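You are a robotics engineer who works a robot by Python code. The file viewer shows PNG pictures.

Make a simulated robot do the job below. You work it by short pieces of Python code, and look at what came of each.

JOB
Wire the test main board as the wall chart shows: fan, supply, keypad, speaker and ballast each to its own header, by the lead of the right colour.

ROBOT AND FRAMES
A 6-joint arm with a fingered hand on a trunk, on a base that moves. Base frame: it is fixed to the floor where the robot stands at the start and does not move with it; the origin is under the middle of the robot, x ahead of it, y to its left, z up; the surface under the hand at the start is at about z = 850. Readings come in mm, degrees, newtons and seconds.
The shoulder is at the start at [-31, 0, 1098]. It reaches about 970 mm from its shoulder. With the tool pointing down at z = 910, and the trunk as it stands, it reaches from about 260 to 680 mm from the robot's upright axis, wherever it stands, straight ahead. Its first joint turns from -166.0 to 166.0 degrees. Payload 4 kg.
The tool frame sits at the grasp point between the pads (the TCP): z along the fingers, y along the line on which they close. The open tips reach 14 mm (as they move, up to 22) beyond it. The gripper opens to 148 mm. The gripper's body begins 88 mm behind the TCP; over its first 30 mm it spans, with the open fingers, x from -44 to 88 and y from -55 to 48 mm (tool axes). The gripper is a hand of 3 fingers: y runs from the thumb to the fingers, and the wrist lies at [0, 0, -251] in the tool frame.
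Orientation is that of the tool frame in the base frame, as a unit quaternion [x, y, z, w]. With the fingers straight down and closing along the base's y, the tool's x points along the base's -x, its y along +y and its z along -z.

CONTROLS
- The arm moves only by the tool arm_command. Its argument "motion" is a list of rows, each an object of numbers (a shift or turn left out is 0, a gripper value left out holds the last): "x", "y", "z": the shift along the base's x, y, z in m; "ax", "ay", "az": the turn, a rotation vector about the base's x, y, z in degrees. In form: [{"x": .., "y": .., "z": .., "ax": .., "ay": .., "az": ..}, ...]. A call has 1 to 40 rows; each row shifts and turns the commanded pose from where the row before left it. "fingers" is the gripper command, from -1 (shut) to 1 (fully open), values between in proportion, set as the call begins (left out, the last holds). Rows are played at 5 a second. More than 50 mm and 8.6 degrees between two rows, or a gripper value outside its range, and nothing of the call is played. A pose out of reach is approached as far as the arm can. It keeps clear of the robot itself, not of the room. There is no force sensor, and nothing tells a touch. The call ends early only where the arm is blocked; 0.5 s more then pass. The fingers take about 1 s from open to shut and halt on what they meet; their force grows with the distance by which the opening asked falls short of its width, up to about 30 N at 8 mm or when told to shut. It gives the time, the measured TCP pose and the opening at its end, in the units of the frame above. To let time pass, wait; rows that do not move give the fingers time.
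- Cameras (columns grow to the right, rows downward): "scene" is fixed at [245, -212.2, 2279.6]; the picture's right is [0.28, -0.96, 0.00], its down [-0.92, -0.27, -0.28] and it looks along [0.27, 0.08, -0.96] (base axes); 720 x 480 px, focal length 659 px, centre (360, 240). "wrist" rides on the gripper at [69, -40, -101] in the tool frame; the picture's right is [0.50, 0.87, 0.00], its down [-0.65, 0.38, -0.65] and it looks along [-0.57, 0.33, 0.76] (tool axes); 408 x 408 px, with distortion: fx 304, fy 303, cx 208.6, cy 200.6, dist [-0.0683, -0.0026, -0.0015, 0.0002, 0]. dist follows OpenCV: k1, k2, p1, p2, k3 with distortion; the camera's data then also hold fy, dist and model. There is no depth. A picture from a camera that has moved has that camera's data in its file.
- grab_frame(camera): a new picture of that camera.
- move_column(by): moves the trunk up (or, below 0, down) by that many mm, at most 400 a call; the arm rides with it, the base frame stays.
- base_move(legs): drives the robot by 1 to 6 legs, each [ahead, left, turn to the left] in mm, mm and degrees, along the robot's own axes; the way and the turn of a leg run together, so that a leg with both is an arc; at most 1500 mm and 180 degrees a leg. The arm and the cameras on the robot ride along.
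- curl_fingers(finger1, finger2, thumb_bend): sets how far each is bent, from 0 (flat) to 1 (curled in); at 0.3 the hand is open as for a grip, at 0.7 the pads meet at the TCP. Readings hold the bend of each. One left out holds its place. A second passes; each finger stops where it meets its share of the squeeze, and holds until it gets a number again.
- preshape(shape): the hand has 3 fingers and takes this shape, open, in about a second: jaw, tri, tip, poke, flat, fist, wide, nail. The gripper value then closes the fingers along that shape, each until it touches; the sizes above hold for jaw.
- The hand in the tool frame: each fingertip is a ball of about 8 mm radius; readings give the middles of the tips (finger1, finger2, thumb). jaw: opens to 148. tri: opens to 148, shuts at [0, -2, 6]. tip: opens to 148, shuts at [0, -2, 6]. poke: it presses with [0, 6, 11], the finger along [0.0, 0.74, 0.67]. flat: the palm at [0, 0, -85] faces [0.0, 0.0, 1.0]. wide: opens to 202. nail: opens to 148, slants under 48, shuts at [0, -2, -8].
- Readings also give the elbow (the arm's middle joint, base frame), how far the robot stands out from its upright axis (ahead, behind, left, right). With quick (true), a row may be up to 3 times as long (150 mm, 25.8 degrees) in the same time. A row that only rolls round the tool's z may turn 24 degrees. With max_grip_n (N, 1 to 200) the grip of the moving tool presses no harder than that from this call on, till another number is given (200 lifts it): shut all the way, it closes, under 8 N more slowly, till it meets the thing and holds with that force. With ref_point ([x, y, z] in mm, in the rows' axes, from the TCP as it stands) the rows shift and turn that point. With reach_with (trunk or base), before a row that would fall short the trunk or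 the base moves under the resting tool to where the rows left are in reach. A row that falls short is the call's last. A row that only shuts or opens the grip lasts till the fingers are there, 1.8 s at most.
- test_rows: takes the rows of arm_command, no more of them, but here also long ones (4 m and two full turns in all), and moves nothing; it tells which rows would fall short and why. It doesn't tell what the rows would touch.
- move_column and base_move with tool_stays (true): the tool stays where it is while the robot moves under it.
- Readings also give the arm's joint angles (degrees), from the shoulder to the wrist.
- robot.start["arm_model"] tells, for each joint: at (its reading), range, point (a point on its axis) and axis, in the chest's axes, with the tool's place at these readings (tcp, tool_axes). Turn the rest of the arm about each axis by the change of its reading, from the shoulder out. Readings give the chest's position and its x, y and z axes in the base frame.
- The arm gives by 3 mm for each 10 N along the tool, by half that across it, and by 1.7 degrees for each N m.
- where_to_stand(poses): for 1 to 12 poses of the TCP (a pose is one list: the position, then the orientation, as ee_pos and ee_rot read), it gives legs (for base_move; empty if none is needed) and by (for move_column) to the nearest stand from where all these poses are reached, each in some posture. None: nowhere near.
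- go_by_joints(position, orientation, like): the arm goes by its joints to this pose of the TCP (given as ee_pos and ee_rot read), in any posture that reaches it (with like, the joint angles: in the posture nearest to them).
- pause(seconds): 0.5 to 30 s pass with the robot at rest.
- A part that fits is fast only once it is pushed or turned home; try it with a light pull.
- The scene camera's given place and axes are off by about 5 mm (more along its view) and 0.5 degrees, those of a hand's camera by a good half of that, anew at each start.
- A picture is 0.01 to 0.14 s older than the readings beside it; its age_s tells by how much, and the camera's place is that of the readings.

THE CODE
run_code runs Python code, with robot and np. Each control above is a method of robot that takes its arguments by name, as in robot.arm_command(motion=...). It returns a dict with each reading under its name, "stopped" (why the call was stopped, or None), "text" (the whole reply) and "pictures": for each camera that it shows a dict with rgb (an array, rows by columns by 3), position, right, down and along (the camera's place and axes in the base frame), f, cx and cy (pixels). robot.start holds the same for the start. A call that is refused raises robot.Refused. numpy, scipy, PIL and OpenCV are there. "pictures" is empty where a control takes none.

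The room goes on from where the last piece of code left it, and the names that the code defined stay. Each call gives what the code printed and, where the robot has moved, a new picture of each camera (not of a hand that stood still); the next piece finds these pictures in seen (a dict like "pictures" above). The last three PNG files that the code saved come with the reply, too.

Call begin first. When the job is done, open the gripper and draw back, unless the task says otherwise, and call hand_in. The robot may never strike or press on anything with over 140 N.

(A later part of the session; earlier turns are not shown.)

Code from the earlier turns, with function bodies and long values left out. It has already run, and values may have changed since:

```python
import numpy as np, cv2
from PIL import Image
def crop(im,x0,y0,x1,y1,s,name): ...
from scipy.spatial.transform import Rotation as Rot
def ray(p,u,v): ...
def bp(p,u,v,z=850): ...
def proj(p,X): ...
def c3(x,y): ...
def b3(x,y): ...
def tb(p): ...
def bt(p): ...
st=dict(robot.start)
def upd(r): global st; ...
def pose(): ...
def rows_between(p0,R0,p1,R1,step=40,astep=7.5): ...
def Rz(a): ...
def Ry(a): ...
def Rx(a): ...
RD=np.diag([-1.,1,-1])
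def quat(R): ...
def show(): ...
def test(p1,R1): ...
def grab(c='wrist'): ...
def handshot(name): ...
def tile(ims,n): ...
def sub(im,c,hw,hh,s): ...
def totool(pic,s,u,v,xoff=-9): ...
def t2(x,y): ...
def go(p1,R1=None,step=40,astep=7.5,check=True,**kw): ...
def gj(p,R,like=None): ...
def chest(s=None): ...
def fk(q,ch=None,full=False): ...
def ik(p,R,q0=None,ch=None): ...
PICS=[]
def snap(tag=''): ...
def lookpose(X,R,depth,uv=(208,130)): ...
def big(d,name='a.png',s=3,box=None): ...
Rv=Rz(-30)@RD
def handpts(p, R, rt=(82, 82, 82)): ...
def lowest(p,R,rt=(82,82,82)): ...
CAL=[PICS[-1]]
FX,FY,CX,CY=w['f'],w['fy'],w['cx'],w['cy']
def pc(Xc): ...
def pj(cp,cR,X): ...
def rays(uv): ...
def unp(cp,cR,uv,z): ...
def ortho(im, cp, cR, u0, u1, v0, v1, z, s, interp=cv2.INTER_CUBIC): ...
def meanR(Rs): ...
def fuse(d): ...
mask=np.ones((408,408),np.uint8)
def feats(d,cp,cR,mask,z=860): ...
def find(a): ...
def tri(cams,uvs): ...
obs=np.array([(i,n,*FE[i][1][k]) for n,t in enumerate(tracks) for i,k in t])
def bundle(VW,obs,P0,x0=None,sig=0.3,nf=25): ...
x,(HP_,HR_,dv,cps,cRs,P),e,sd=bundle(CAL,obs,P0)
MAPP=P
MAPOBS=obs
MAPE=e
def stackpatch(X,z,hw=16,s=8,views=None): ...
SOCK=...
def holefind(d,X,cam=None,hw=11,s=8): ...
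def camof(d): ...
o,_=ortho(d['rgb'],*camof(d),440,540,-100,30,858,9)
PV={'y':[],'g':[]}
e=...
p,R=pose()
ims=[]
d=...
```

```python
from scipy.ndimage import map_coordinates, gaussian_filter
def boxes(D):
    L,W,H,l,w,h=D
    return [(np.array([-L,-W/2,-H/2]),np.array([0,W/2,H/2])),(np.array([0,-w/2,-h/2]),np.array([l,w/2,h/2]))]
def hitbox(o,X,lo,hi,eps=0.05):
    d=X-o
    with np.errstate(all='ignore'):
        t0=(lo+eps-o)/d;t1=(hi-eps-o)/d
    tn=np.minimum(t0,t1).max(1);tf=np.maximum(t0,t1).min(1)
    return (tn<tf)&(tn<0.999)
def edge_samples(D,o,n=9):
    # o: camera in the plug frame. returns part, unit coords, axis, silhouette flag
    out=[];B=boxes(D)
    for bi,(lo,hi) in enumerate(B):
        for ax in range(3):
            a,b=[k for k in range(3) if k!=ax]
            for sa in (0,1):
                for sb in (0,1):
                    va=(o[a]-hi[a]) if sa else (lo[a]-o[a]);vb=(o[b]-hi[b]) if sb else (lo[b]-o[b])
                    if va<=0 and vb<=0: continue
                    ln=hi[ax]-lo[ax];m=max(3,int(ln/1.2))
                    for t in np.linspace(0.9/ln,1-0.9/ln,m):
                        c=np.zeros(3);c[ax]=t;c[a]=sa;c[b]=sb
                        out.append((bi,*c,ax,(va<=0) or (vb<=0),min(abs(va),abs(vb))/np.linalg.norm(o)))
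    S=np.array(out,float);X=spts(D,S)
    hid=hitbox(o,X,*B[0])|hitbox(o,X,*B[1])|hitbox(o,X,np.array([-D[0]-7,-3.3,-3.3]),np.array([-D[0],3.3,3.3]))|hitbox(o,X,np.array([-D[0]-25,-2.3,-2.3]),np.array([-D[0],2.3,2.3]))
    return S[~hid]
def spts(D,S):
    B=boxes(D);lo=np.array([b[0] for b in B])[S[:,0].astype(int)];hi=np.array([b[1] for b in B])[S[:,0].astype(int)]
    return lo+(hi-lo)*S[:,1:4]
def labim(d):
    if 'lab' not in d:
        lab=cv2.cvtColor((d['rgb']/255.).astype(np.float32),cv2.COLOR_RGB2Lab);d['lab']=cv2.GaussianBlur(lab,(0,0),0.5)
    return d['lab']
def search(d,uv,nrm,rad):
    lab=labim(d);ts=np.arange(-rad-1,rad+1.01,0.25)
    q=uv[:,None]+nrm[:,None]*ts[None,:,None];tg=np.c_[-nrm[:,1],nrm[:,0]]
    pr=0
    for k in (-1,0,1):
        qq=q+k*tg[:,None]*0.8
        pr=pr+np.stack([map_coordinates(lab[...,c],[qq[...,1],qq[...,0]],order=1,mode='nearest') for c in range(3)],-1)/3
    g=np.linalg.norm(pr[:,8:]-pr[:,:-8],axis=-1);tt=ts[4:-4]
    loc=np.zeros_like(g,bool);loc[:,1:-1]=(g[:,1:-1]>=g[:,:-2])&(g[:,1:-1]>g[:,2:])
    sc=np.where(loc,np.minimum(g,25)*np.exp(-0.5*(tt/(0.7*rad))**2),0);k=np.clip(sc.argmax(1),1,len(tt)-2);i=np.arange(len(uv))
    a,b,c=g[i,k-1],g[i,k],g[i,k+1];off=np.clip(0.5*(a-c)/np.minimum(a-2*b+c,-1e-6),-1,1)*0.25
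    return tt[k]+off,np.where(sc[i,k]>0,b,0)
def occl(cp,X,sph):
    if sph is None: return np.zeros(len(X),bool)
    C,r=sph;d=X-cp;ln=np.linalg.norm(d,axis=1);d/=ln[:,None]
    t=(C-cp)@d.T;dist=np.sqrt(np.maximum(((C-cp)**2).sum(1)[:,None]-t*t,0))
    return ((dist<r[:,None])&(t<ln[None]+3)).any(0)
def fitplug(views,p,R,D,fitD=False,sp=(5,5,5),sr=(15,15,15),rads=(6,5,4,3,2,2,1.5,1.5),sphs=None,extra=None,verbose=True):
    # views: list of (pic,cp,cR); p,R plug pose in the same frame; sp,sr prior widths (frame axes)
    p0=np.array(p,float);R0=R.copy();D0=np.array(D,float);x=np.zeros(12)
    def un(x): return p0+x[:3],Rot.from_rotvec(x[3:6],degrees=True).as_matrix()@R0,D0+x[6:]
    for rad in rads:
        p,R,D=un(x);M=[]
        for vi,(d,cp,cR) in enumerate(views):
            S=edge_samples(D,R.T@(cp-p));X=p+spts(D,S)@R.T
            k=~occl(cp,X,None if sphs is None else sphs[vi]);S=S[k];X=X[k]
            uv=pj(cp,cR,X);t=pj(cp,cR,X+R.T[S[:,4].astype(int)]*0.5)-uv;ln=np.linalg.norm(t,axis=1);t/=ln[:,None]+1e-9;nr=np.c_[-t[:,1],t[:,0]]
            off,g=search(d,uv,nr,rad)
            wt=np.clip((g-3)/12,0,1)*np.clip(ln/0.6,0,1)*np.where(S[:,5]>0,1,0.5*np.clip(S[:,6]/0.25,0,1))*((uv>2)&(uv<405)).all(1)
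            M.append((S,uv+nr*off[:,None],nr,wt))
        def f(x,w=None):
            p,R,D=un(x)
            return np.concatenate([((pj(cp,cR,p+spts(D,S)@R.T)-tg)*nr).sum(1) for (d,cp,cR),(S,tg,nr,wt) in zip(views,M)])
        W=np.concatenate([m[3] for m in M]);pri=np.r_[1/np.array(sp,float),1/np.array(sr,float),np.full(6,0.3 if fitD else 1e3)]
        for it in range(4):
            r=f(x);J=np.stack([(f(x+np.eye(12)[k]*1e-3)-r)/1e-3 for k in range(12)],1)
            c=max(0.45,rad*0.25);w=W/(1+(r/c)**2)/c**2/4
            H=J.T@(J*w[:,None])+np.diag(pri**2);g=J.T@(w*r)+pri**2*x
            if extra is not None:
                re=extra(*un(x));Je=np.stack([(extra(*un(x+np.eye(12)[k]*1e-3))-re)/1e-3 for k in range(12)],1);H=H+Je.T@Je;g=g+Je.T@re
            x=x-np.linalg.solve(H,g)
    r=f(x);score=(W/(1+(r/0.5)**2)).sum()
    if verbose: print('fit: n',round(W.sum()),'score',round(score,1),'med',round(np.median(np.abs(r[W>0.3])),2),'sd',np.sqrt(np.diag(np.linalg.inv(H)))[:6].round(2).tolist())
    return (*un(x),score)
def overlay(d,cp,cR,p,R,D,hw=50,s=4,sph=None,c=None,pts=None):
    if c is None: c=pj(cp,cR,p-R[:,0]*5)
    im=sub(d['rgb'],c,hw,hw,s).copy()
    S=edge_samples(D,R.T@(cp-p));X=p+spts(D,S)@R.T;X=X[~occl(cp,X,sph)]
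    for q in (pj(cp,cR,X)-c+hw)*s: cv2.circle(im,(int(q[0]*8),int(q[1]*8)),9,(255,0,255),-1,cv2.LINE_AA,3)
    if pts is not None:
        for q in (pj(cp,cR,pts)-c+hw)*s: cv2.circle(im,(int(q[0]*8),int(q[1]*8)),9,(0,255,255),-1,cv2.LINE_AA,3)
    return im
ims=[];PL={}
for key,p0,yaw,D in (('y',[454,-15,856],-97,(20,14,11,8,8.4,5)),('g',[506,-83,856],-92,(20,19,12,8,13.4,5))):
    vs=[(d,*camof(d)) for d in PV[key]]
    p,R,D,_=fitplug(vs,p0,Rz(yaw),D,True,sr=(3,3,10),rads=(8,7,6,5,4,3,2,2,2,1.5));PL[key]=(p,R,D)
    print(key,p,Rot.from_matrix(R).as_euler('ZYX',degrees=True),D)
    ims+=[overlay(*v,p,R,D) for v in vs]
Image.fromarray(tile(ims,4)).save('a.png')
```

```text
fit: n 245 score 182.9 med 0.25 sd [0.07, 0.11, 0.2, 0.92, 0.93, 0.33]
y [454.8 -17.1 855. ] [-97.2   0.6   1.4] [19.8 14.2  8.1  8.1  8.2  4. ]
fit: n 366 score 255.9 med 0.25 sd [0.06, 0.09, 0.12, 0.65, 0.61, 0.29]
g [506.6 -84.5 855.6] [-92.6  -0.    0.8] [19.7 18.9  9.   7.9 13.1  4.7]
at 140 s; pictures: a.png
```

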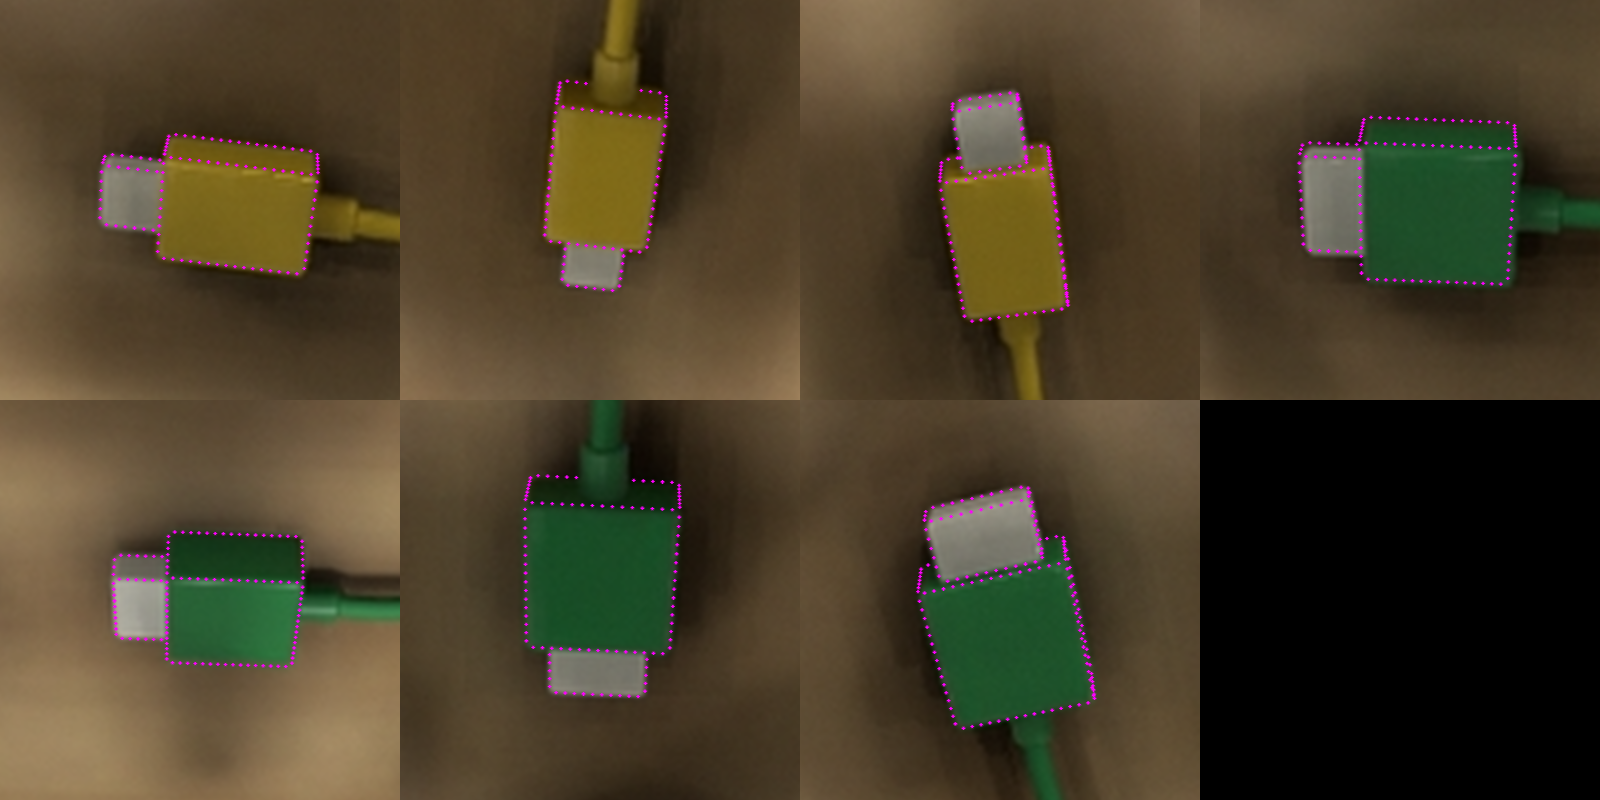

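```python
DN=np.array([19.8,14.,9.2,8.,8.1,4.6]);DW=np.array([19.8,18.9,9.2,8.,13.1,4.6])
def RG(th):
    s,c=np.sin(np.radians(th)),np.cos(np.radians(th))
    return np.array([[0,-1,0],[-c,0,-s],[s,0,-c]],float).T   # tool axes in the plug frame
RINS=np.array([[0,0,-1],[0,-1,0],[-1,0,0]],float).T   # plug axes at insertion
def toolpose(pp,Rp,W,th=62,xg=-14,zg=3.):
    r=(W+16)/3**.5;R=Rp@RG(th)
    return pp+Rp@np.array([xg,0,zg])-R@np.array([0,r/2,6]),R
cp0,cR0=chest()
for dz,du in ((0,0),(-100,0),(-180,0),(-100,-60)):
    ch=(cp0+[du,0,dz],cR0);print('trunk',dz,du)
    for n in ('FAN','KEYS','POWER','fan','key','bal'):
        p,R=toolpose(SOCK[n],RINS,14);q,e=ik(p,R,[0,20,0,100,0,30,0],ch);print('  ',n,q,round(e,1))
    for n,pp,yaw in (('yB',[455,-17,855],-97),('yA',[537,345,855],80),('gB',[506,-84,855],-92),('bB',[415,70,855],-90),('oB',[372,-55,855],-92),('oA',[372,318,855],90),('bA',[398,440,855],85)):
        p,R=toolpose(np.array(pp,float),Rz(yaw),14);q,e=ik(p,R,[0,20,0,100,70*np.sign(yaw),70,0],ch);print('  ',n,q,round(e,1))
```

```text
trunk 0 0
   FAN [-11.4  24.5   0.  116.  -65.    7.6  74.1] 0.0
   KEYS [ -2.   23.5   0.  117.6 -32.    2.3  33.6] 0.0
   POWER [-20.3  26.8   0.  112.  -63.3  13.5  79.2] 0.0
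   fan [-27.   45.2   0.   76.1 -33.9  29.3  52.6] 0.0
   key [ -9.1  36.8   0.   92.  -20.8  15.6  27.5] 0.0
   bal [ 10.6  37.1   0.   91.5  23.1  16.3 -30.7] 0.0
   yB [-16.1  42.9   0.  110.2 -60.8  72.3 -16.7] 0.0
   yA [ -3.1  42.2   0.  111.5  93.2  59.   19.8] 0.0
   gB [ -7.7  43.7   0.  106.9 -71.3  68.3 -21.7] 0.0
   bB [-29.7  42.1   0.  115.7 -56.9  73.2 -10.9] 0.0
   oB [-15.1  37.8   0.  130.9 -72.1  65.   -2.2] 0.0
   oA [  0.8  37.    0.  134.6  89.5  62.1  -0.5] 0.0
   bA [-18.6  38.1   0.  130.1 112.3  58.1   2.4] 0.0
trunk -100 0
   FAN [-11.8  13.3   0.  113.  -22.7  18.7  31.2] 0.0
   KEYS [ -2.1  12.1   0.  114.7  -4.5  16.4   6. ] 0.0
   POWER [-21.   16.1   0.  109.1 -33.   23.3  47.9] 0.0
   fan [-27.6  37.2   0.   73.4 -26.4  38.8  44. ] 0.0
   key [ -9.4  27.8   0.   89.5 -12.6  26.8  18.9] 0.0
   bal [ 10.9  28.1   0.   89.   14.3  27.3 -21.5] 0.0
   yB [-16.6  29.5   0.  113.  -58.   78.  -26. ] 0.0
   yA [ -3.2  28.6   0.  114.2  86.8  58.9  32.4] 0.0
   gB [ -8.   30.7   0.  109.7 -67.6  72.  -31.9] 0.0
   bB [-30.7  28.    0.  118.6 -53.9  80.1 -20.2] 0.0
   oB [-15.8  20.8   0.  134.  -66.1  70.2 -16.1] 0.0
   oA [  0.9  19.    0.  137.9  81.8  63.3  16. ] 0.0
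   bA [-19.4  21.2   0.  133.3 104.2  53.5  18. ] 0.0
trunk -180 0
   FAN [-12.2   6.7   0.  107.5 -14.6  30.4  22.5] 0.0
   KEYS [ -2.1   5.3   0.  109.2  -2.7  28.7   4.2] 0.0
   POWER [-21.5   9.7   0.  103.6 -23.3  34.   37.2] 0.0
   fan [-28.2  33.    0.   67.4 -22.4  48.3  38.6] 0.0
   key [-9.6 22.5  0.  84.2 -9.6 37.1 15.5] 0.0
   bal [ 11.2  22.9   0.   83.7  10.9  37.6 -17.6] 0.0
   yB [-17.1  20.1   0.  112.  -56.3  83.9 -34.7] 0.0
   yA [ -3.3  19.    0.  113.2  80.7  60.   44.6] 0.0
   gB [ -8.2  21.6   0.  108.7 -64.8  76.2 -41.4] 0.0
   bB [-31.5  18.    0.  117.6 -52.3  87.1 -28.7] 0.0
   oB [-16.3   8.3   0.  132.9 -62.   76.4 -28.7] 0.0
   oA [  0.9   5.8   0.  136.7  75.1  66.2  31.6] 0.0
   bA [-20.1   9.    0.  132.1  94.5  51.   34.6] 0.0
trunk -100 -60
   FAN [-10.4  20.5   0.  100.7 -16.1  23.2  23.2] 0.0
   KEYS [ -1.8  19.5   0.  102.3  -3.   21.4   4.3] 0.0
   POWER [-18.5  23.1   0.   96.8 -24.9  27.   37.6] 0.0
   fan [-25.2  47.1   0.   53.9 -20.6  46.7  35.2] 0.0
   key [-8.4 36.4  0.  73.2 -9.1 34.1 14.4] 0.0
   bal [  9.8  36.8   0.   72.7  10.4  34.5 -16.4] 0.0
   yB [-14.7  35.    0.  100.5 -58.2  80.6 -32.8] 0.0
   yA [ -2.8  34.3   0.  101.4  82.3  59.9  40.7] 0.0
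   gB [ -7.1  36.6   0.   96.4 -66.1  74.3 -39.2] 0.0
   bB [-27.1  32.4   0.  107.8 -55.8  82.  -26.7] 0.0
   oB [-13.5  25.    0.  123.2 -65.9  71.9 -22.9] 0.0
   oA [  0.7  23.3   0.  126.9  78.7  64.3  23.4] 0.0
   bA [-16.7  25.4   0.  122.6  96.9  53.6  26.2] 0.0
at 140 s; pictures: none, as the robot has not moved
```

```python
go([520,60,1080],Rz(-90)@RD);show()
r=upd(robot.move_column(by=-80,tool_stays=True));print(r['text']);show();print(chest())
```

```text
pos [ 519.6   61.1 1083.3] x [0.004, 1.0, 0.003] y [1.0, -0.004, 0.002] z [0.002, 0.003, -1.0] w 148.1 bend [0.3, 0.3, 0.3]
  q [3.4, 8.8, 0.0, 97.2, 0.7, 65.2, -3.3] out [501.0, 293.0, 357.0, 260.0] elbow [ 189.3   81.4 1444.8]
t: 146.2
ee_pos: [483.0, -198.4, 1082.7]
ee_rot: [0.861, 0.508, 0.001, -0.001]
gripper_width: 148.1
shape: jaw
bend: [0.3, 0.3, 0.3]
fingertips: [[71.1, 41.0, 6.1], [-70.7, 40.3, 5.9], [0.2, -81.7, 5.6]]
joint angles: [3.6, 5.4, 0.0, 86.3, 0.9, 77.5, -3.7]
elbow: [191.8, -13.2, 1369.3]
trunk travel left (down, up): [-170.0, 147.0]
robot x, y, heading: [101.2, 39.6, -29.0]
stands out: [500.0, 313.0, 357.0, 260.0]
chest position: [44.5, 73.5, 1027.5]
chest axes: [[0.8596, -0.475, -0.1885], [0.4837, 0.8753, 0.0], [0.165, -0.0912, 0.9821]]
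pos [ 518.6   60.6 1082.7] x [-0.001, 1.0, 0.003] y [1.0, 0.001, -0.001] z [-0.001, 0.003, -1.0] w 148.1 bend [0.3, 0.3, 0.3]
  q [3.6, 5.4, 0.0, 86.3, 0.9, 77.5, -3.7] out [500.0, 313.0, 357.0, 260.0] elbow [ 174.2   81.4 1369.3]
(array([   3.3,   85.9, 1027.5]), array([[ 1. , -0. ,  0.2],
       [ 0. ,  1. ,  0. ],
       [-0.2,  0. ,  1. ]]))
at 146 s; pictures: scene, wrist
```

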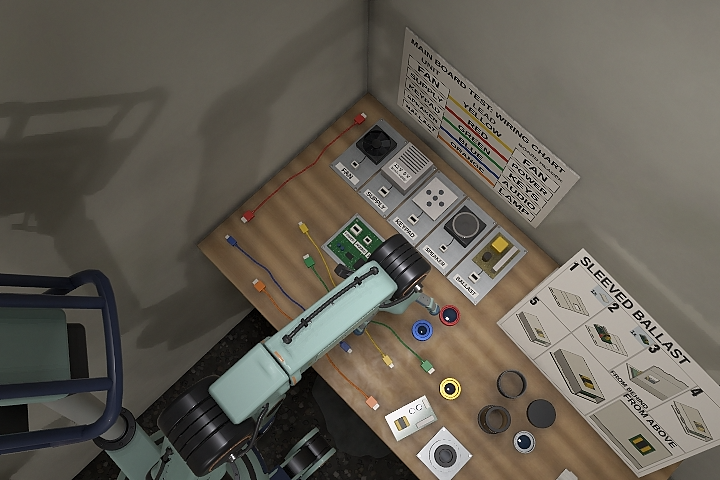

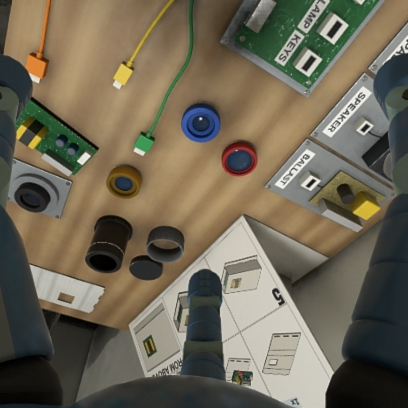

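```python
r=upd(robot.move_column(by=-80,tool_stays=True));show();print(chest())
upd(robot.curl_fingers(finger1=0.6,finger2=0.6,thumb_bend=0.6));print(st['fingertips'])
# map: patches on level planes with templates from the best calibration view
good=np.bincount(MAPOBS[:,1].astype(int),MAPE<0.4,len(MAPP))>=4
planes=[(853.6,855.2),(863.0,864.6),(866.3,867.9),(876,877.6),(891.5,893.2)]
sel=[i for i in np.nonzero(good)[0] if any(a<MAPP[i,2]<b for a,b in planes)]
from scipy.spatial import cKDTree
cnt=np.bincount(MAPOBS[:,1].astype(int),MAPE<0.3,len(MAPP));sel.sort(key=lambda i:-cnt[i]);MP=[]
for i in sel:
    if all(np.linalg.norm(MAPP[i]-MAPP[j])>3.0 for j in MP): MP.append(i)
def gray(d):
    if 'g' not in d: d['g']=cv2.cvtColor(d['rgb'],cv2.COLOR_RGB2GRAY).astype(np.float32)
    return d['g']
MAP=[]
for i in MP:
    o=MAPOBS[(MAPOBS[:,1]==i)&(MAPE<0.4)];vs=o[:,0].astype(int)
    X=MAPP[i];sc=[]
    for v in vs:
        dd=CAL[v]['cam'][0]-X;sc.append(np.linalg.norm(dd)/(dd[2]/np.linalg.norm(dd))**0.7)
    MAP.append((X,vs[np.argsort(sc)[:2]]))
print(len(MAP))
MAPX=np.array([m[0] for m in MAP])
def locate(d,sph=None,verbose=True,cam0=None):
    if 'pf' not in d: fuse(d)
    cp0,cR0=cam0 or (d['pf']+d['Rf']@HP_,d['Rf']@HR_)
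    cp,cR=cp0,cR0;g=gray(d);hw=6
    for rad in (5,2):
        uv=pj(cp,cR,MAPX);dd=cp-MAPX;el=dd[:,2]/np.linalg.norm(dd,axis=1)
        ok=((uv>hw+rad+1)&(uv<406-hw-rad)).all(1)&(el>0.25)&~occl(cp,MAPX,sph)
        Xs=[];Us=[];Ws=[]
        for i in np.nonzero(ok)[0]:
            X,vs=MAP[i];c=np.round(uv[i]).astype(int)
            gx,gy=np.meshgrid(np.arange(-hw,hw+1)+c[0],np.arange(-hw,hw+1)+c[1])
            Pw=unp(cp,cR,np.c_[gx.ravel(),gy.ravel()],X[2]);best=None
            win=g[c[1]-hw-rad:c[1]+hw+rad+1,c[0]-hw-rad:c[0]+hw+rad+1]
            for v in vs:
                m=pj(*CAL[v]['cam'],Pw).reshape(2*hw+1,2*hw+1,2).astype(np.float32)
                t=cv2.remap(gray(CAL[v]),m[...,0],m[...,1],cv2.INTER_CUBIC)
                s=cv2.matchTemplate(win,t,cv2.TM_CCOEFF_NORMED);y,x=np.unravel_index(s.argmax(),s.shape)
                if 0<y<2*rad and 0<x<2*rad and (best is None or s[y,x]>best[0]):
                    ox=0.5*(s[y,x-1]-s[y,x+1])/(s[y,x-1]-2*s[y,x]+s[y,x+1]-1e-9);oy=0.5*(s[y-1,x]-s[y+1,x])/(s[y-1,x]-2*s[y,x]+s[y+1,x]-1e-9)
                    best=(s[y,x],np.array([x-rad+ox,y-rad+oy]))
            if best and best[0]>0.85: Xs.append(X);Us.append(uv[i]+best[1])
        if len(Xs)<6:
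            if verbose: print('locate: too few',len(Xs))
            d['cam']=(cp0,cR0);d['nloc']=0;return d['cam']
        Xs=np.array(Xs);Us=np.array(Us)
        def un(x):
            Rr=Rot.from_rotvec(x[3:],degrees=True).as_matrix();return d['pf']+x[:3]+Rr@(cp0-d['pf']),Rr@cR0
        def f(x): return (pj(*un(x),Xs)-Us).ravel()
        x=np.zeros(6);pri=1/np.r_[0.8,0.8,0.8,.12,.12,.12]
        for c in (4,2,1,.6,.4,.3,.3):
            r=f(x);J=np.stack([(f(x+np.eye(6)[k]*1e-3)-r)/1e-3 for k in range(6)],1)
            e=np.linalg.norm(r.reshape(-1,2),axis=1);w=np.repeat(1/(1+(e/c/1.3)**2)**2/c**2/2,2)
            H=J.T@(J*w[:,None])+np.diag(pri**2);x=x-np.linalg.solve(H,J.T@(w*r)+pri**2*x)
        cp,cR=un(x)
    d['cam']=(cp,cR);d['nloc']=int((e<0.6).sum())
    if verbose: print('locate: n',len(Xs),'in',d['nloc'],'med',np.median(e).round(2),'corr',x.round(2).tolist(),'sd',np.sqrt(np.diag(np.linalg.inv(H)))[:3].round(2).tolist())
    return d['cam']
def toolof(d):
    cp,cR=camof(d);R=cR@HR_.T;return cp-R@HP_,R
def radii(tips): return [float(np.hypot(t[0],t[1])) for t in tips]
def spheres(d,grow=1.0,toolframe=False):
    p,R=(np.zeros(3),np.eye(3)) if toolframe else toolof(d)
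    C,r=handpts(p,R,radii(d['tips']));return C[:54],r[:54]+grow
p,R=toolpose(SOCK['FAN']+[0,0,35],RINS,14);print(p,lowest(p,R,(26,26,26)))
go(p,R);show()
d=snap();locate(d,spheres(d))
for dv_ in ([1,0,0],[0,1,0],[0,0,-1],[0.3,0,0],[0.3,0,0],[-0.3,0,0],[0,0,0]):
    p0=toolof(d)[0];b=bt(dv_)/1e3
    upd(robot.arm_command(motion=[dict(x=b[0],y=b[1],z=b[2]),{}]));d=snap();locate(d,spheres(d),False);print(dv_,(toolof(d)[0]-p0).round(2).tolist(),(d['p']-toolof(d)[0]).round(2).tolist())
Rp=RINS;pp=SOCK['FAN']+[0,0,35]
Image.fromarray(overlay(d,*camof(d),pp,Rp,DN,100,5,spheres(d,0))).save('a.png')
```

```text
pos [ 518.9   61.  1083.4] x [-0.001, 1.0, 0.003] y [1.0, 0.001, -0.001] z [-0.001, 0.003, -1.0] w 148.1 bend [0.3, 0.3, 0.3]
  q [4.0, 2.4, 0.0, 74.5, 1.1, 90.5, -3.8] out [500.0, 317.0, 357.0, 260.0] elbow [ 172.4   80.6 1293.7]
(array([ 11.3,  86.1, 947.1]), array([[ 1. , -0. ,  0.2],
       [ 0. ,  1. ,  0. ],
       [-0.2,  0. ,  1. ]]))
[[26.4, 13.7, 7.1], [-26.8, 15.7, 8.5], [-0.3, -32.1, 8.6]]
476
[597.2 173.6 927.3] (np.float64(901.31740355922), np.float64(262.5577185789135), np.float64(620.2130599928706))
pos [597.5 171.4 927.4] x [0.004, 1.0, -0.001] y [0.883, -0.003, 0.47] z [0.47, -0.003, -0.883] w 31.3 bend [0.6, 0.6, 0.6]
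  q [-12.8, 2.1, 0.0, 106.4, -15.7, 32.7, 23.3] out [554.0, 317.0, 357.0, 260.0] elbow [ 172.1   98.2 1294.8]
locate: n 155 in 145 med 0.09 corr [-0.97, 0.41, -0.1, -0.04, -0.02, 0.07] sd [0.05, 0.06, 0.09]
[1, 0, 0] [0.68, 1.03, -0.23] [-0.12, -0.26, -0.6]
[0, 1, 0] [0.68, 0.8, 0.05] [-0.53, 0.11, 0.15]
[0, 0, -1] [-0.31, 0.48, -1.46] [0.12, 0.05, 1.31]
[0.3, 0, 0] [0.39, 0.4, -0.55] [-0.02, 0.02, 1.37]
[0.3, 0, 0] [0.54, 0.55, -0.01] [-0.12, -0.29, -0.02]
[-0.3, 0, 0] [-0.58, 0.76, 0.01] [-1.26, 0.4, 1.27]
[0, 0, 0] [-0.06, 0.02, 0.01] [-1.23, 0.24, 1.16]
at 155 s; pictures: scene, wrist, a.png
```

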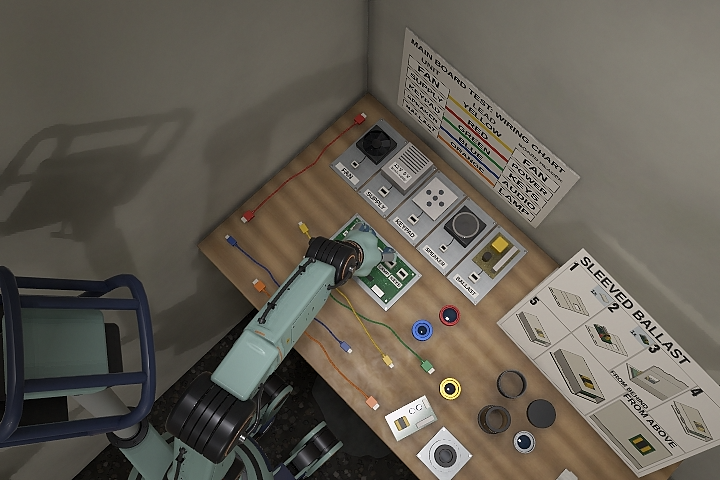

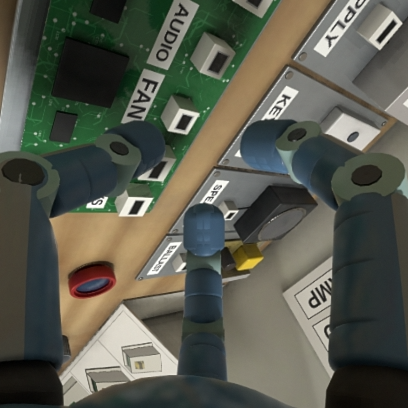

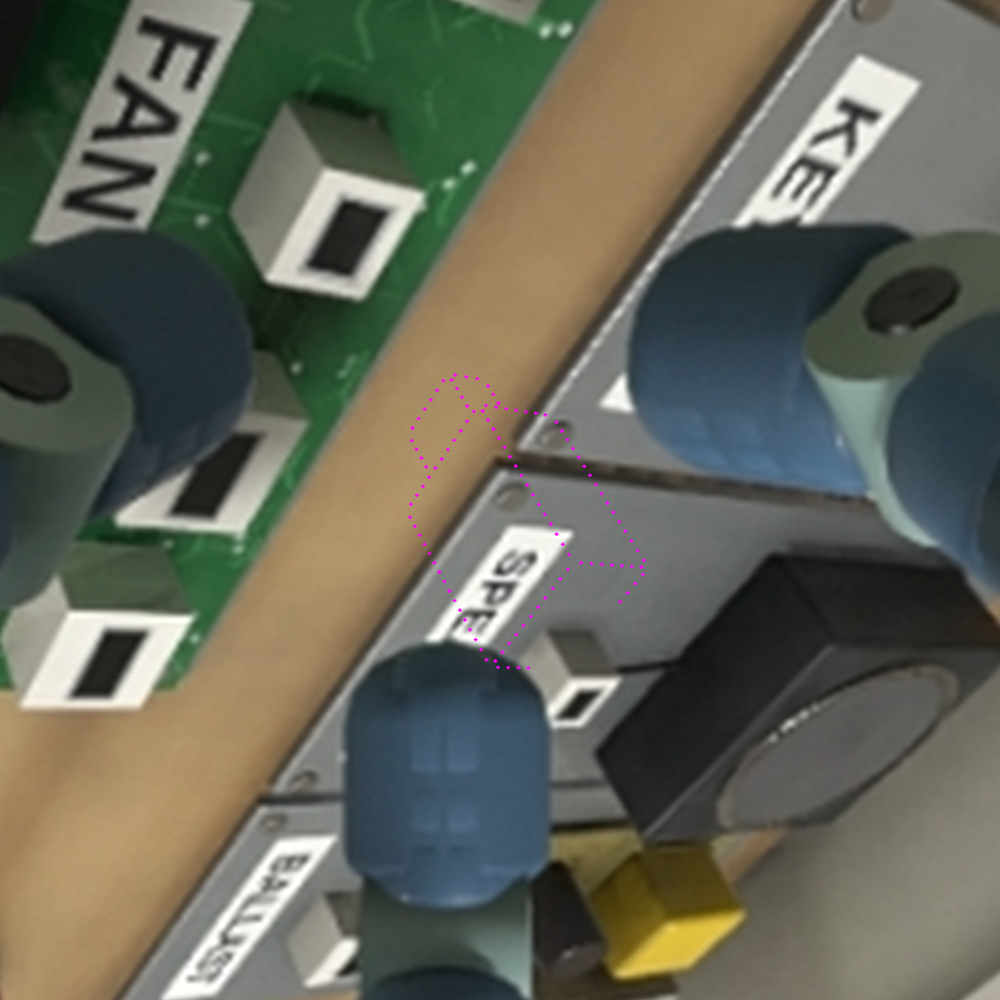

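```python
def rel(dp=(0,0,0),rv=(0,0,0),n=1,ref=None,hold=1,**kw):
    b=bt(dp)/1e3/n;a=bt(rv)/n
    if ref is not None: kw['ref_point']=bt(ref).tolist()
    return upd(robot.arm_command(motion=[dict(x=b[0],y=b[1],z=b[2],ax=a[0],ay=a[1],az=a[2])]*n+[{}]*hold,**kw))
pa,Ra=toolof(d);cum=np.zeros(3)
for dv_ in ([0.5,0,0],[-0.5,0,0],[0,0.5,0],[0,-0.5,0],[0,0,0.5],[0,0,-0.5],[0,0,-2],[0,0,-2],[0,0,-2],[0,0,-2],[0,0,8],[0.1,0,0],[0.1,0,0],[0.1,0,0],[0,-0.2,0],[0,-0.2,0],[0,-0.2,0],[0,0,0]):
    rel(dv_,hold=3);cum+=dv_;d=snap();locate(d,spheres(d),False);p,R=toolof(d)
    print(dv_,'err',(p-pa-cum).round(2).tolist(),Rot.from_matrix(R@Ra.T).as_rotvec(degrees=True).round(2).tolist(),'read',(d['p']-pa-cum).round(1).tolist(),st['chest position'])
```

```text
[0.5, 0, 0] err [0.26, -0.71, -1.0] [-0.02, 0.0, -0.03] read [2.2, 0.3, -1.1] [51.6, 69.8, 947.0]
[-0.5, 0, 0] err [0.75, -0.71, -1.0] [-0.02, 0.0, -0.03] read [2.7, 0.3, -1.1] [51.6, 69.8, 947.0]
[0, 0.5, 0] err [0.03, -1.96, -0.97] [0.01, -0.0, -0.0] read [-0.2, -1.1, -0.2] [51.6, 69.8, 947.0]
[0, -0.5, 0] err [0.79, -2.15, -0.98] [-0.01, -0.0, -0.03] read [0.7, -1.1, -1.0] [51.6, 69.8, 947.0]
[0, 0, 0.5] err [0.77, -2.11, -0.43] [-0.01, 0.0, -0.01] read [-0.4, -2.4, 0.1] [51.6, 69.8, 947.0]
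[0, 0, -0.5] err [1.16, -1.76, -0.49] [-0.01, 0.01, -0.03] read [0.4, -1.9, 0.2] [51.6, 69.8, 947.0]
[0, 0, -2] err [1.14, -1.76, -0.47] [-0.01, 0.02, -0.01] read [3.2, -0.6, 0.3] [51.6, 69.8, 947.0]
[0, 0, -2] err [1.85, -1.07, -0.57] [0.01, -0.0, 0.03] read [2.0, -1.1, -0.4] [51.6, 69.8, 947.0]
[0, 0, -2] err [1.32, -1.51, -1.56] [0.0, 0.01, 0.01] read [1.0, -1.3, -1.8] [51.6, 69.8, 947.0]
[0, 0, -2] err [0.59, -2.23, -0.56] [-0.01, -0.0, -0.02] read [0.5, -2.7, -1.1] [51.6, 69.8, 947.0]
[0, 0, 8] err [0.64, -2.06, -0.4] [0.0, -0.01, -0.02] read [0.4, -1.1, -1.3] [51.6, 69.8, 947.0]
[0.1, 0, 0] err [0.54, -2.1, -0.52] [0.0, 0.0, -0.01] read [0.3, -1.1, -1.5] [51.6, 69.8, 947.0]
[0.1, 0, 0] err [1.15, -1.38, -0.54] [-0.0, -0.01, -0.01] read [0.4, -0.1, -1.8] [51.6, 69.8, 947.0]
[0.1, 0, 0] err [1.04, -1.4, -0.53] [-0.0, -0.01, -0.01] read [0.2, -0.2, -1.7] [51.6, 69.8, 947.0]
[0, -0.2, 0] err [0.36, -1.94, -0.51] [0.0, -0.02, -0.02] read [1.3, -2.2, -0.2] [51.6, 69.8, 947.0]
[0, -0.2, 0] err [0.27, -1.72, 0.49] [0.01, 0.01, -0.0] read [1.7, -0.8, 0.6] [51.6, 69.8, 947.0]
[0, -0.2, 0] err [0.34, -1.48, -0.48] [0.01, -0.01, 0.0] read [-0.5, -0.6, -0.6] [51.6, 69.8, 947.0]
[0, 0, 0] err [0.34, -1.48, -0.46] [0.01, -0.01, 0.0] read [-0.5, -0.6, -0.6] [51.6, 69.8, 947.0]
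at 171 s; pictures: scene, wrist
```

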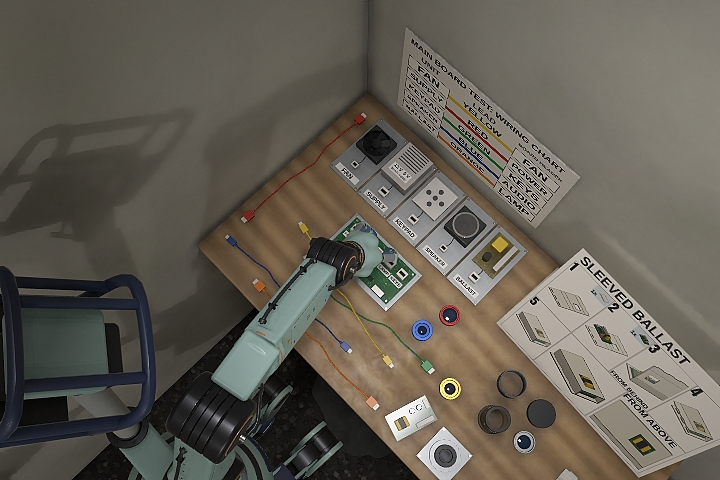

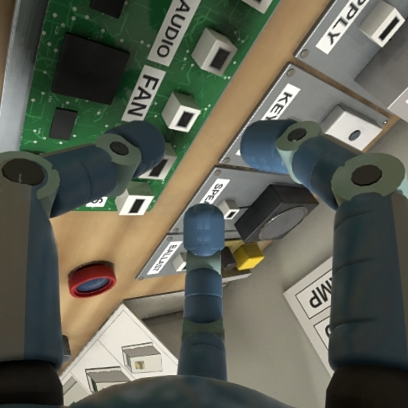

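```python
p,R=pose();go(p+[0,0,50])
upd(robot.arm_command(motion=[{}]*4,fingers=-0.64));print(st['gripper_width'],st['fingertips'],st['bend'])
pp,Rp,_=PL['y'];pp=np.array([pp[0],pp[1],855.3]);Rp=Rz(-97.2)
pt,Rt=toolpose(pp,Rp,14);print(pt,lowest(pt,Rt,(21,21,21)))
go(pt+[0,0,110],Rt);show()
go(pt+[0,0,20],Rt);show()
d=snap();fuse(d)
def tipfit(d):
    p,R=toolof(d);return p+d['tips']@R.T
f=fitplug([(d,*camof(d))],pp,Rp,DN,sp=(3,3,0.7),sr=(1,1,4),sphs=[spheres(d)]);print(f[0],Rot.from_matrix(f[1]).as_euler('ZYX',degrees=True))
Image.fromarray(overlay(d,*camof(d),f[0],f[1],DN,100,5,spheres(d,0))).save('a.png')
```

```text
27.3 [[18.7, 11.0, 4.9], [-17.7, 11.8, 6.3], [-0.8, -21.1, 6.4]] [0.63, 0.63, 0.63]
[456.7  -2.  868.8] (np.float64(847.982750764413), np.float64(282.857681319933), np.float64(549.5123258802325))
pos [456.   -1.3 978.3] x [-0.992, 0.124, -0.002] y [0.06, 0.465, -0.883] z [-0.109, -0.877, -0.469] w 26.5 bend [0.63, 0.63, 0.63]
  q [-18.4, 8.5, 0.0, 107.3, -56.2, 92.5, -44.1] out [472.0, 317.0, 357.0, 260.0] elbow [ 206.9  115.2 1275.5]
pos [455.1  -0.9 889. ] x [-0.992, 0.127, -0.001] y [0.06, 0.464, -0.884] z [-0.111, -0.876, -0.468] w 26.5 bend [0.63, 0.63, 0.63]
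  q [-17.6, 16.7, 0.0, 112.0, -56.7, 84.9, -33.7] out [470.0, 317.0, 357.0, 260.0] elbow [ 252.2  129.7 1252.5]
fit: n 27 score 23.3 med 0.08 sd [0.49, 0.57, 0.67, 0.91, 0.99, 1.44]
[454.5 -16.2 855.1] [-97.4   0.3  -0.1]
at 178 s; pictures: scene, wrist, a.png
```

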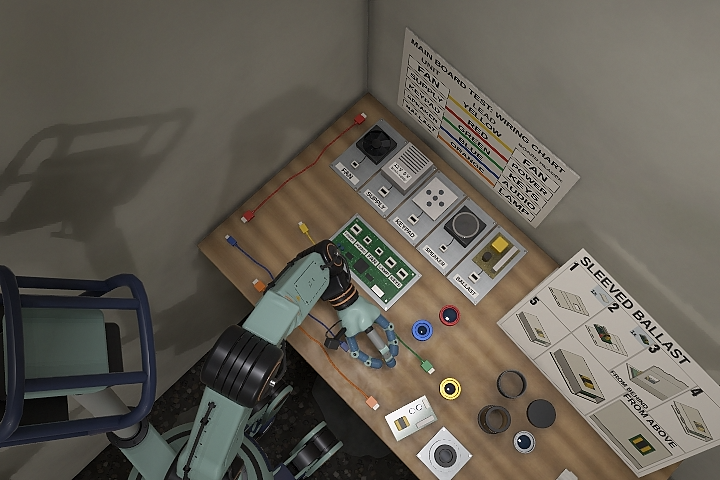

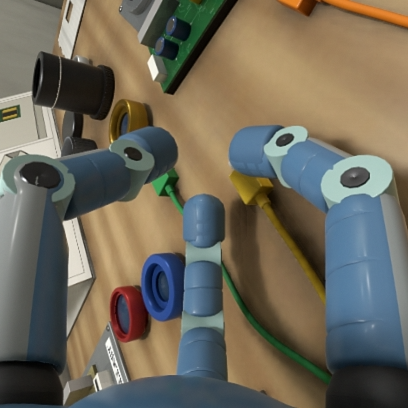

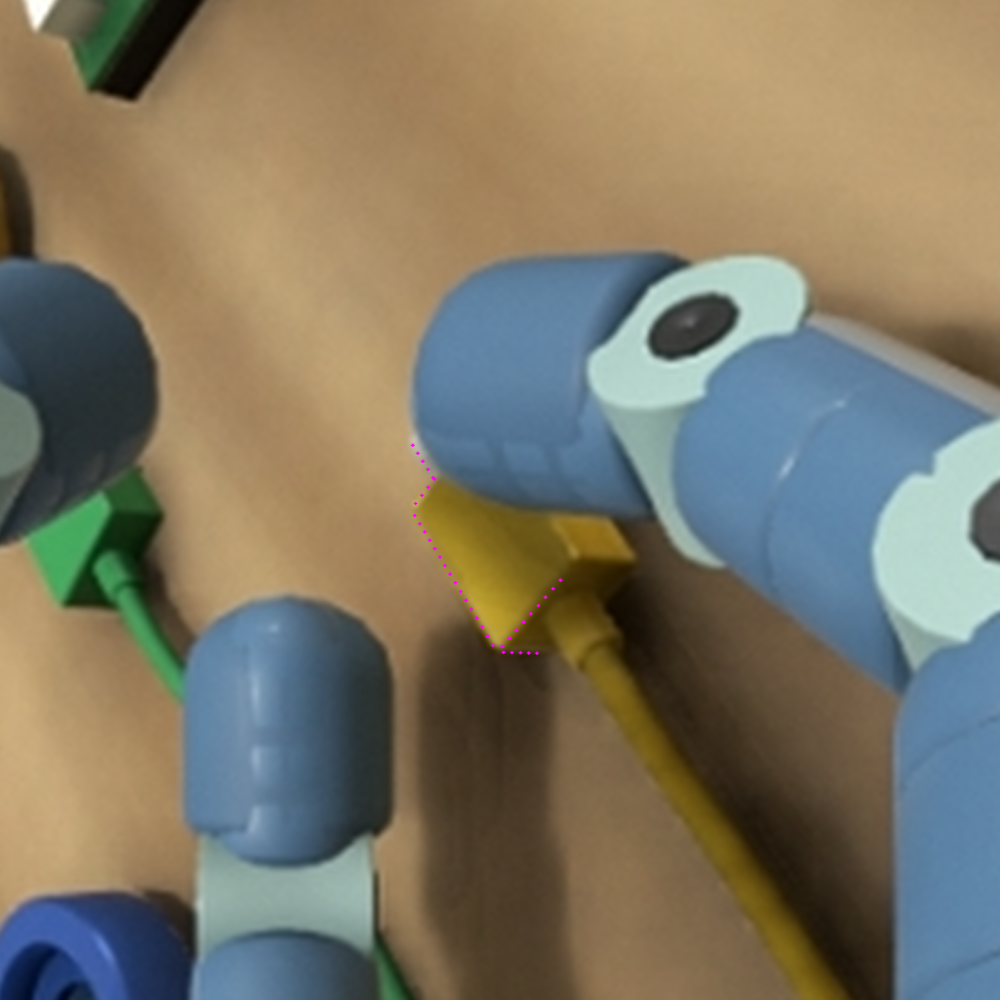

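```python
def drawhand(d,s=3):
    im=cv2.resize(d['rgb'],None,fx=s,fy=s,interpolation=cv2.INTER_CUBIC)
    C,r=spheres(d,0,True)
    for c,rr in list(zip(C,r))+[(t,8) for t in d['tips']]:
        Xc=(c-HP_)@HR_;uv=(pc(Xc[None])[0]+0.5)*s
        cv2.circle(im,(int(uv[0]),int(uv[1])),int(rr*FX/Xc[2]*s),(255,0,0) if rr==8 else (255,255,0),1,cv2.LINE_AA)
    return im
Image.fromarray(drawhand(d)).save('a.png')
```

```text
at 178 s; pictures: a.png
```

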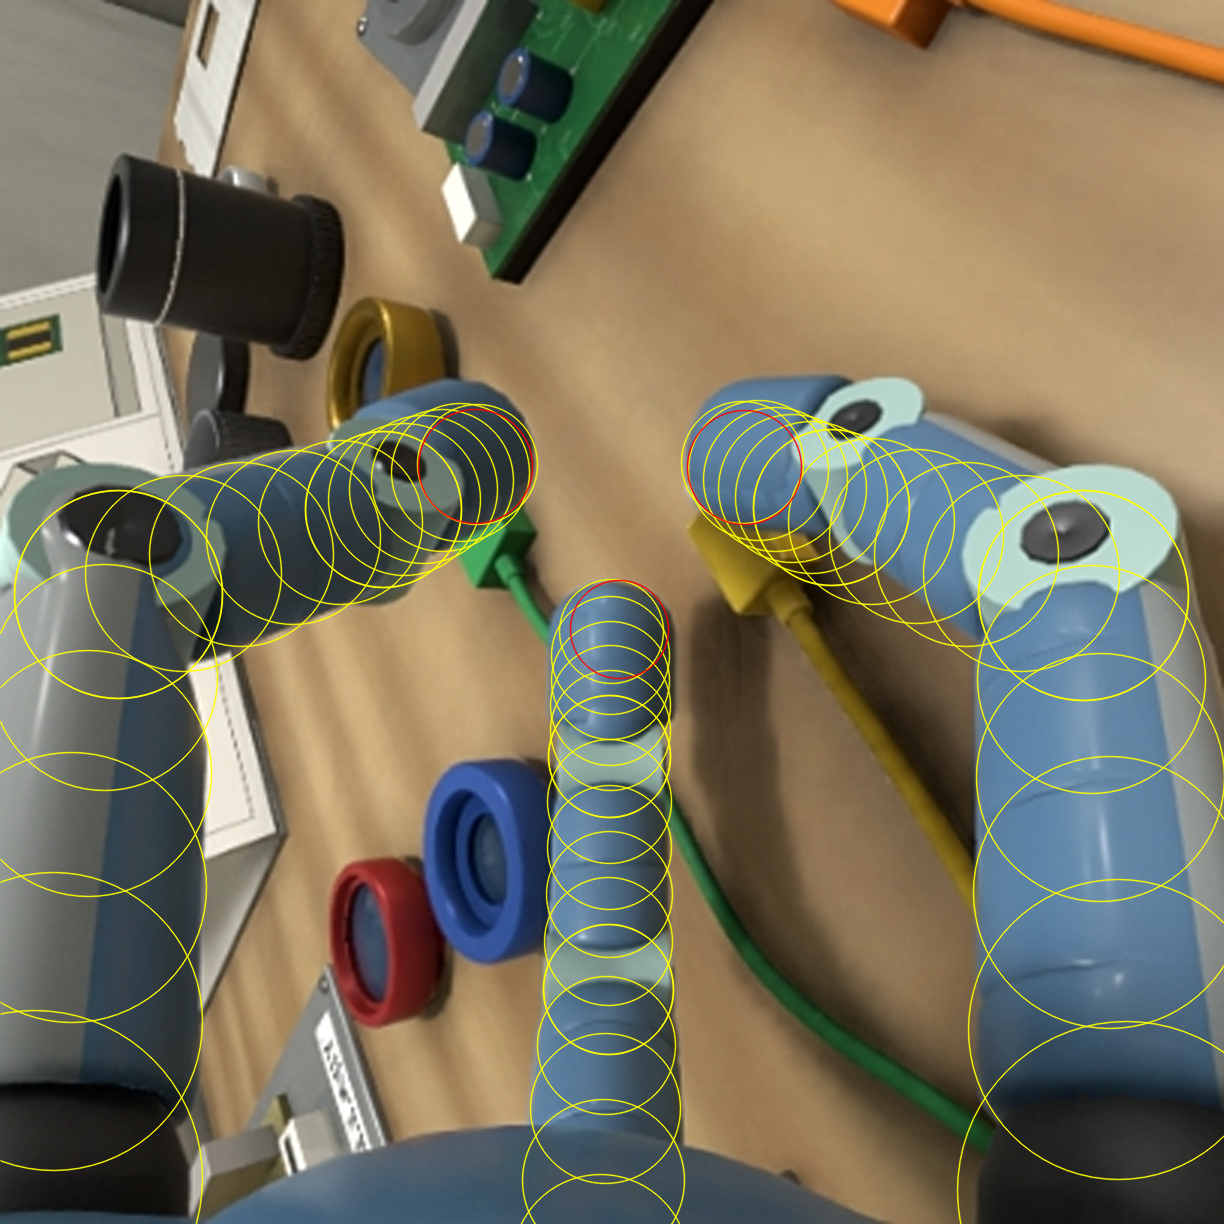

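```python
def onfinger(uv,ang,off):
    e=np.array([np.cos(np.radians(ang)),np.sin(np.radians(ang)),0]);t=np.array([-e[1],e[0],0])
    dd=HR_@rays([uv])[0];s=(off-HP_@t)/(dd@t);X=HP_+s*dd;return np.round([X@e,X[2]],1).tolist()
for off in (8,9.5):
    print(off,'f1 DIP',onfinger((857/3-.33,415/3-.33),30,-off),'PIP',onfinger((1065/3-.33,530/3-.33),30,-off-1),'th DIP',onfinger((398/3-.33,460/3-.33),270,off),'PIP',onfinger((118/3-.33,525/3-.33),270,off+1))
print('pad outline f1',[onfinger((x/3,y/3),30,0) for x,y in [(686,460),(700,410),(735,382),(790,376),(842,378),(700,505),(760,532),(825,533)]])
print(radii(d['tips']))
big(d,'a.png',7,(210,100,390,230))
```

```text
8 f1 DIP [38.9, -8.3] PIP [51.7, -40.7] th DIP [32.0, -12.7] PIP [52.4, -40.5]
9.5 f1 DIP [39.0, -10.7] PIP [51.5, -42.3] th DIP [32.1, -14.9] PIP [52.1, -42.1]
pad outline f1 [[13.3, 12.9], [16.5, 25.1], [22.9, 28.3], [31.4, 22.1], [38.3, 14.8], [14.8, 0.2], [22.5, -11.1], [30.3, -16.5]]
[21.69539121564762, 21.272752525237536, 21.115160430363773]
at 178 s; pictures: a.png
```

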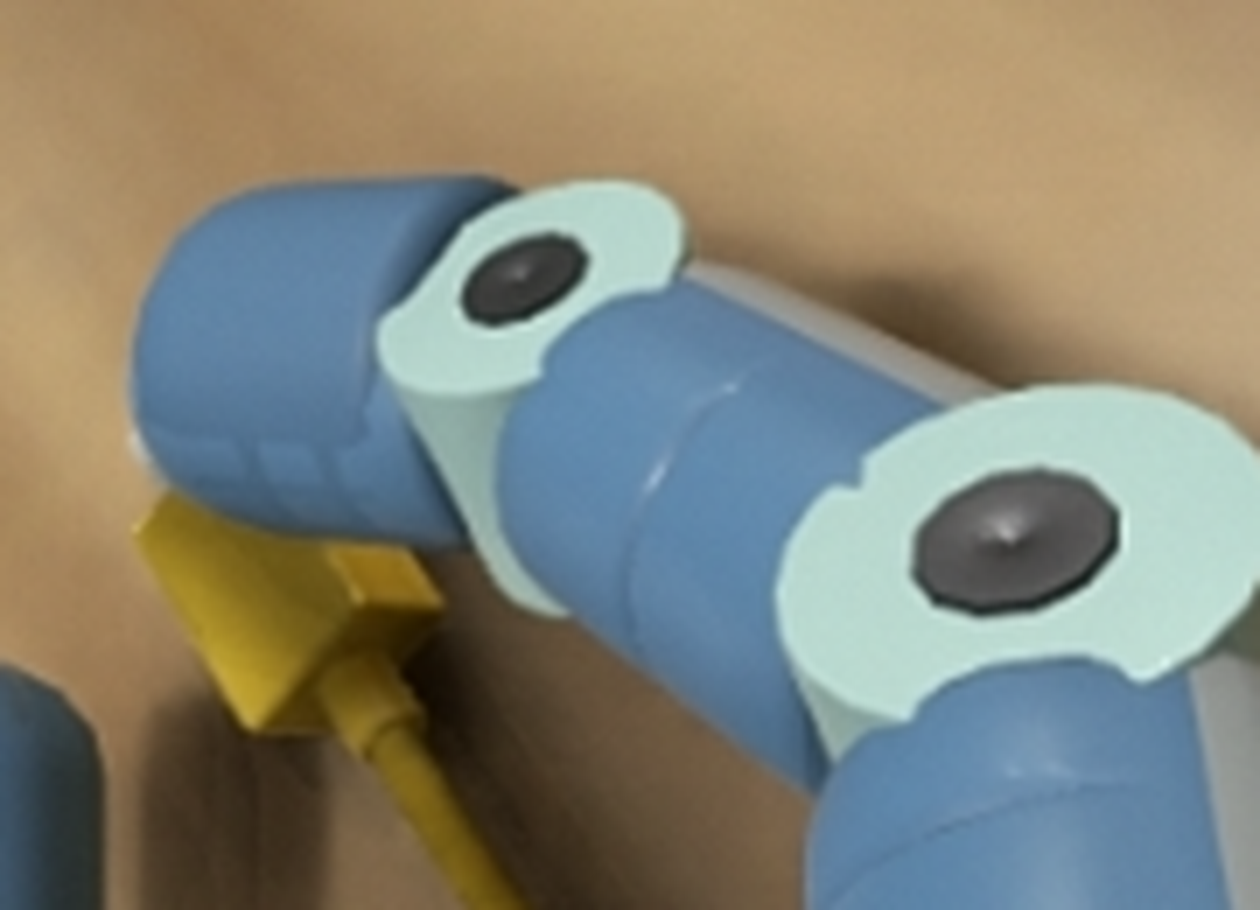

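```python
def handpts(p,R,rt=(82,82,82)):
    P=[]
    for ang,r in zip((30,150,270),rt):
        e=np.array([np.cos(np.radians(ang)),np.sin(np.radians(ang)),0])
        pip=np.interp(r,[8,17,21.5,26,50,82],[40,48,52,55,64,66]);pz=np.interp(r,[8,26,82],[-38,-42,-46])
        if ang==270: dip=np.interp(r,[8,17,26,50,82],[19,27.5,36.5,56,78]);dz=-13
        else: dip=np.interp(r,[8,21.5,30,50,82],[26,39,46.5,62,82]);dz=np.interp(r,[8,21.5,50,82],[-8.5,-9,-12,-15])
        ch=[(r,6),(dip,dz),(pip,pz),(38,-87)]
        for (r0,z0),(r1,z1) in zip(ch[:-1],ch[1:]):
            for t in np.linspace(0,1,6): P.append(np.r_[e*(r0+(r1-r0)*t)+[0,0,z0+(z1-z0)*t],min(9.3,8+3*t) if z0==6 else 9.5])
    for z in (-100,-115): 
        for a in range(0,360,30): P.append([36*np.cos(np.radians(a)),36*np.sin(np.radians(a)),z,14])
    P.append([69,-40,-103,20]);P.append([55,-32,-118,16])
    for z in (-150,-180,-210): P.append([0,0,z,42])
    P.append([0,0,-251,65])
    P=np.array(P,float)
    return p+P[:,:3]@R.T,P[:,3]
THG=54
pt,Rt=toolpose(pp,Rp,14,THG,-14)
go(pt+[0,0,12],Rt)
def look_table(pp,Rp,D,name='a.png',sp=(3,3,0.7)):
    d=snap();fuse(d)
    f=fitplug([(d,*camof(d))],pp,Rp,D,sp=sp,sr=(1,1,4),sphs=[spheres(d,0.5)]);print('plug',f[0],Rot.from_matrix(f[1]).as_euler('ZYX',degrees=True))
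    tp=(tipfit(d)-f[0])@f[1];print('tips in plug frame',tp.round(1).tolist(),'tip z',tipfit(d)[:,2])
    Image.fromarray(overlay(d,*camof(d),f[0],f[1],D,80,5,spheres(d,0))).save(name)
    return d,f
d,f=look_table(pp,Rp,DN)
p,R=toolof(d);err=pt+(f[0]-pp)*[1,1,0]+[0,0,3]-p;print(err)
rel(err,n=3);d,f=look_table(f[0],f[1],DN,'b.png')
```

```text
fit: n 42 score 30.6 med 0.29 sd [0.37, 0.46, 0.61, 0.78, 0.95, 0.93]
plug [454.3 -15.9 854.9] [-96.4   0.2  -0. ]
tips in plug frame [[-15.5, -16.1, 13.7], [-14.2, 20.3, 12.1], [4.9, 3.1, 38.8]] tip z [868.7 867.1 893.7]
[-2.3  1.5 -8.6]
fit: n 68 score 55.8 med 0.14 sd [0.32, 0.42, 0.51, 0.72, 0.9, 0.64]
plug [455.6 -17.1 854.6] [-96.5   0.7  -0.2]
tips in plug frame [[-17.4, -20.3, 6.6], [-16.2, 16.1, 5.1], [2.7, -1.1, 31.9]] tip z [861.5 859.9 886.5]
at 180 s; pictures: scene, wrist, a.png, b.png
```

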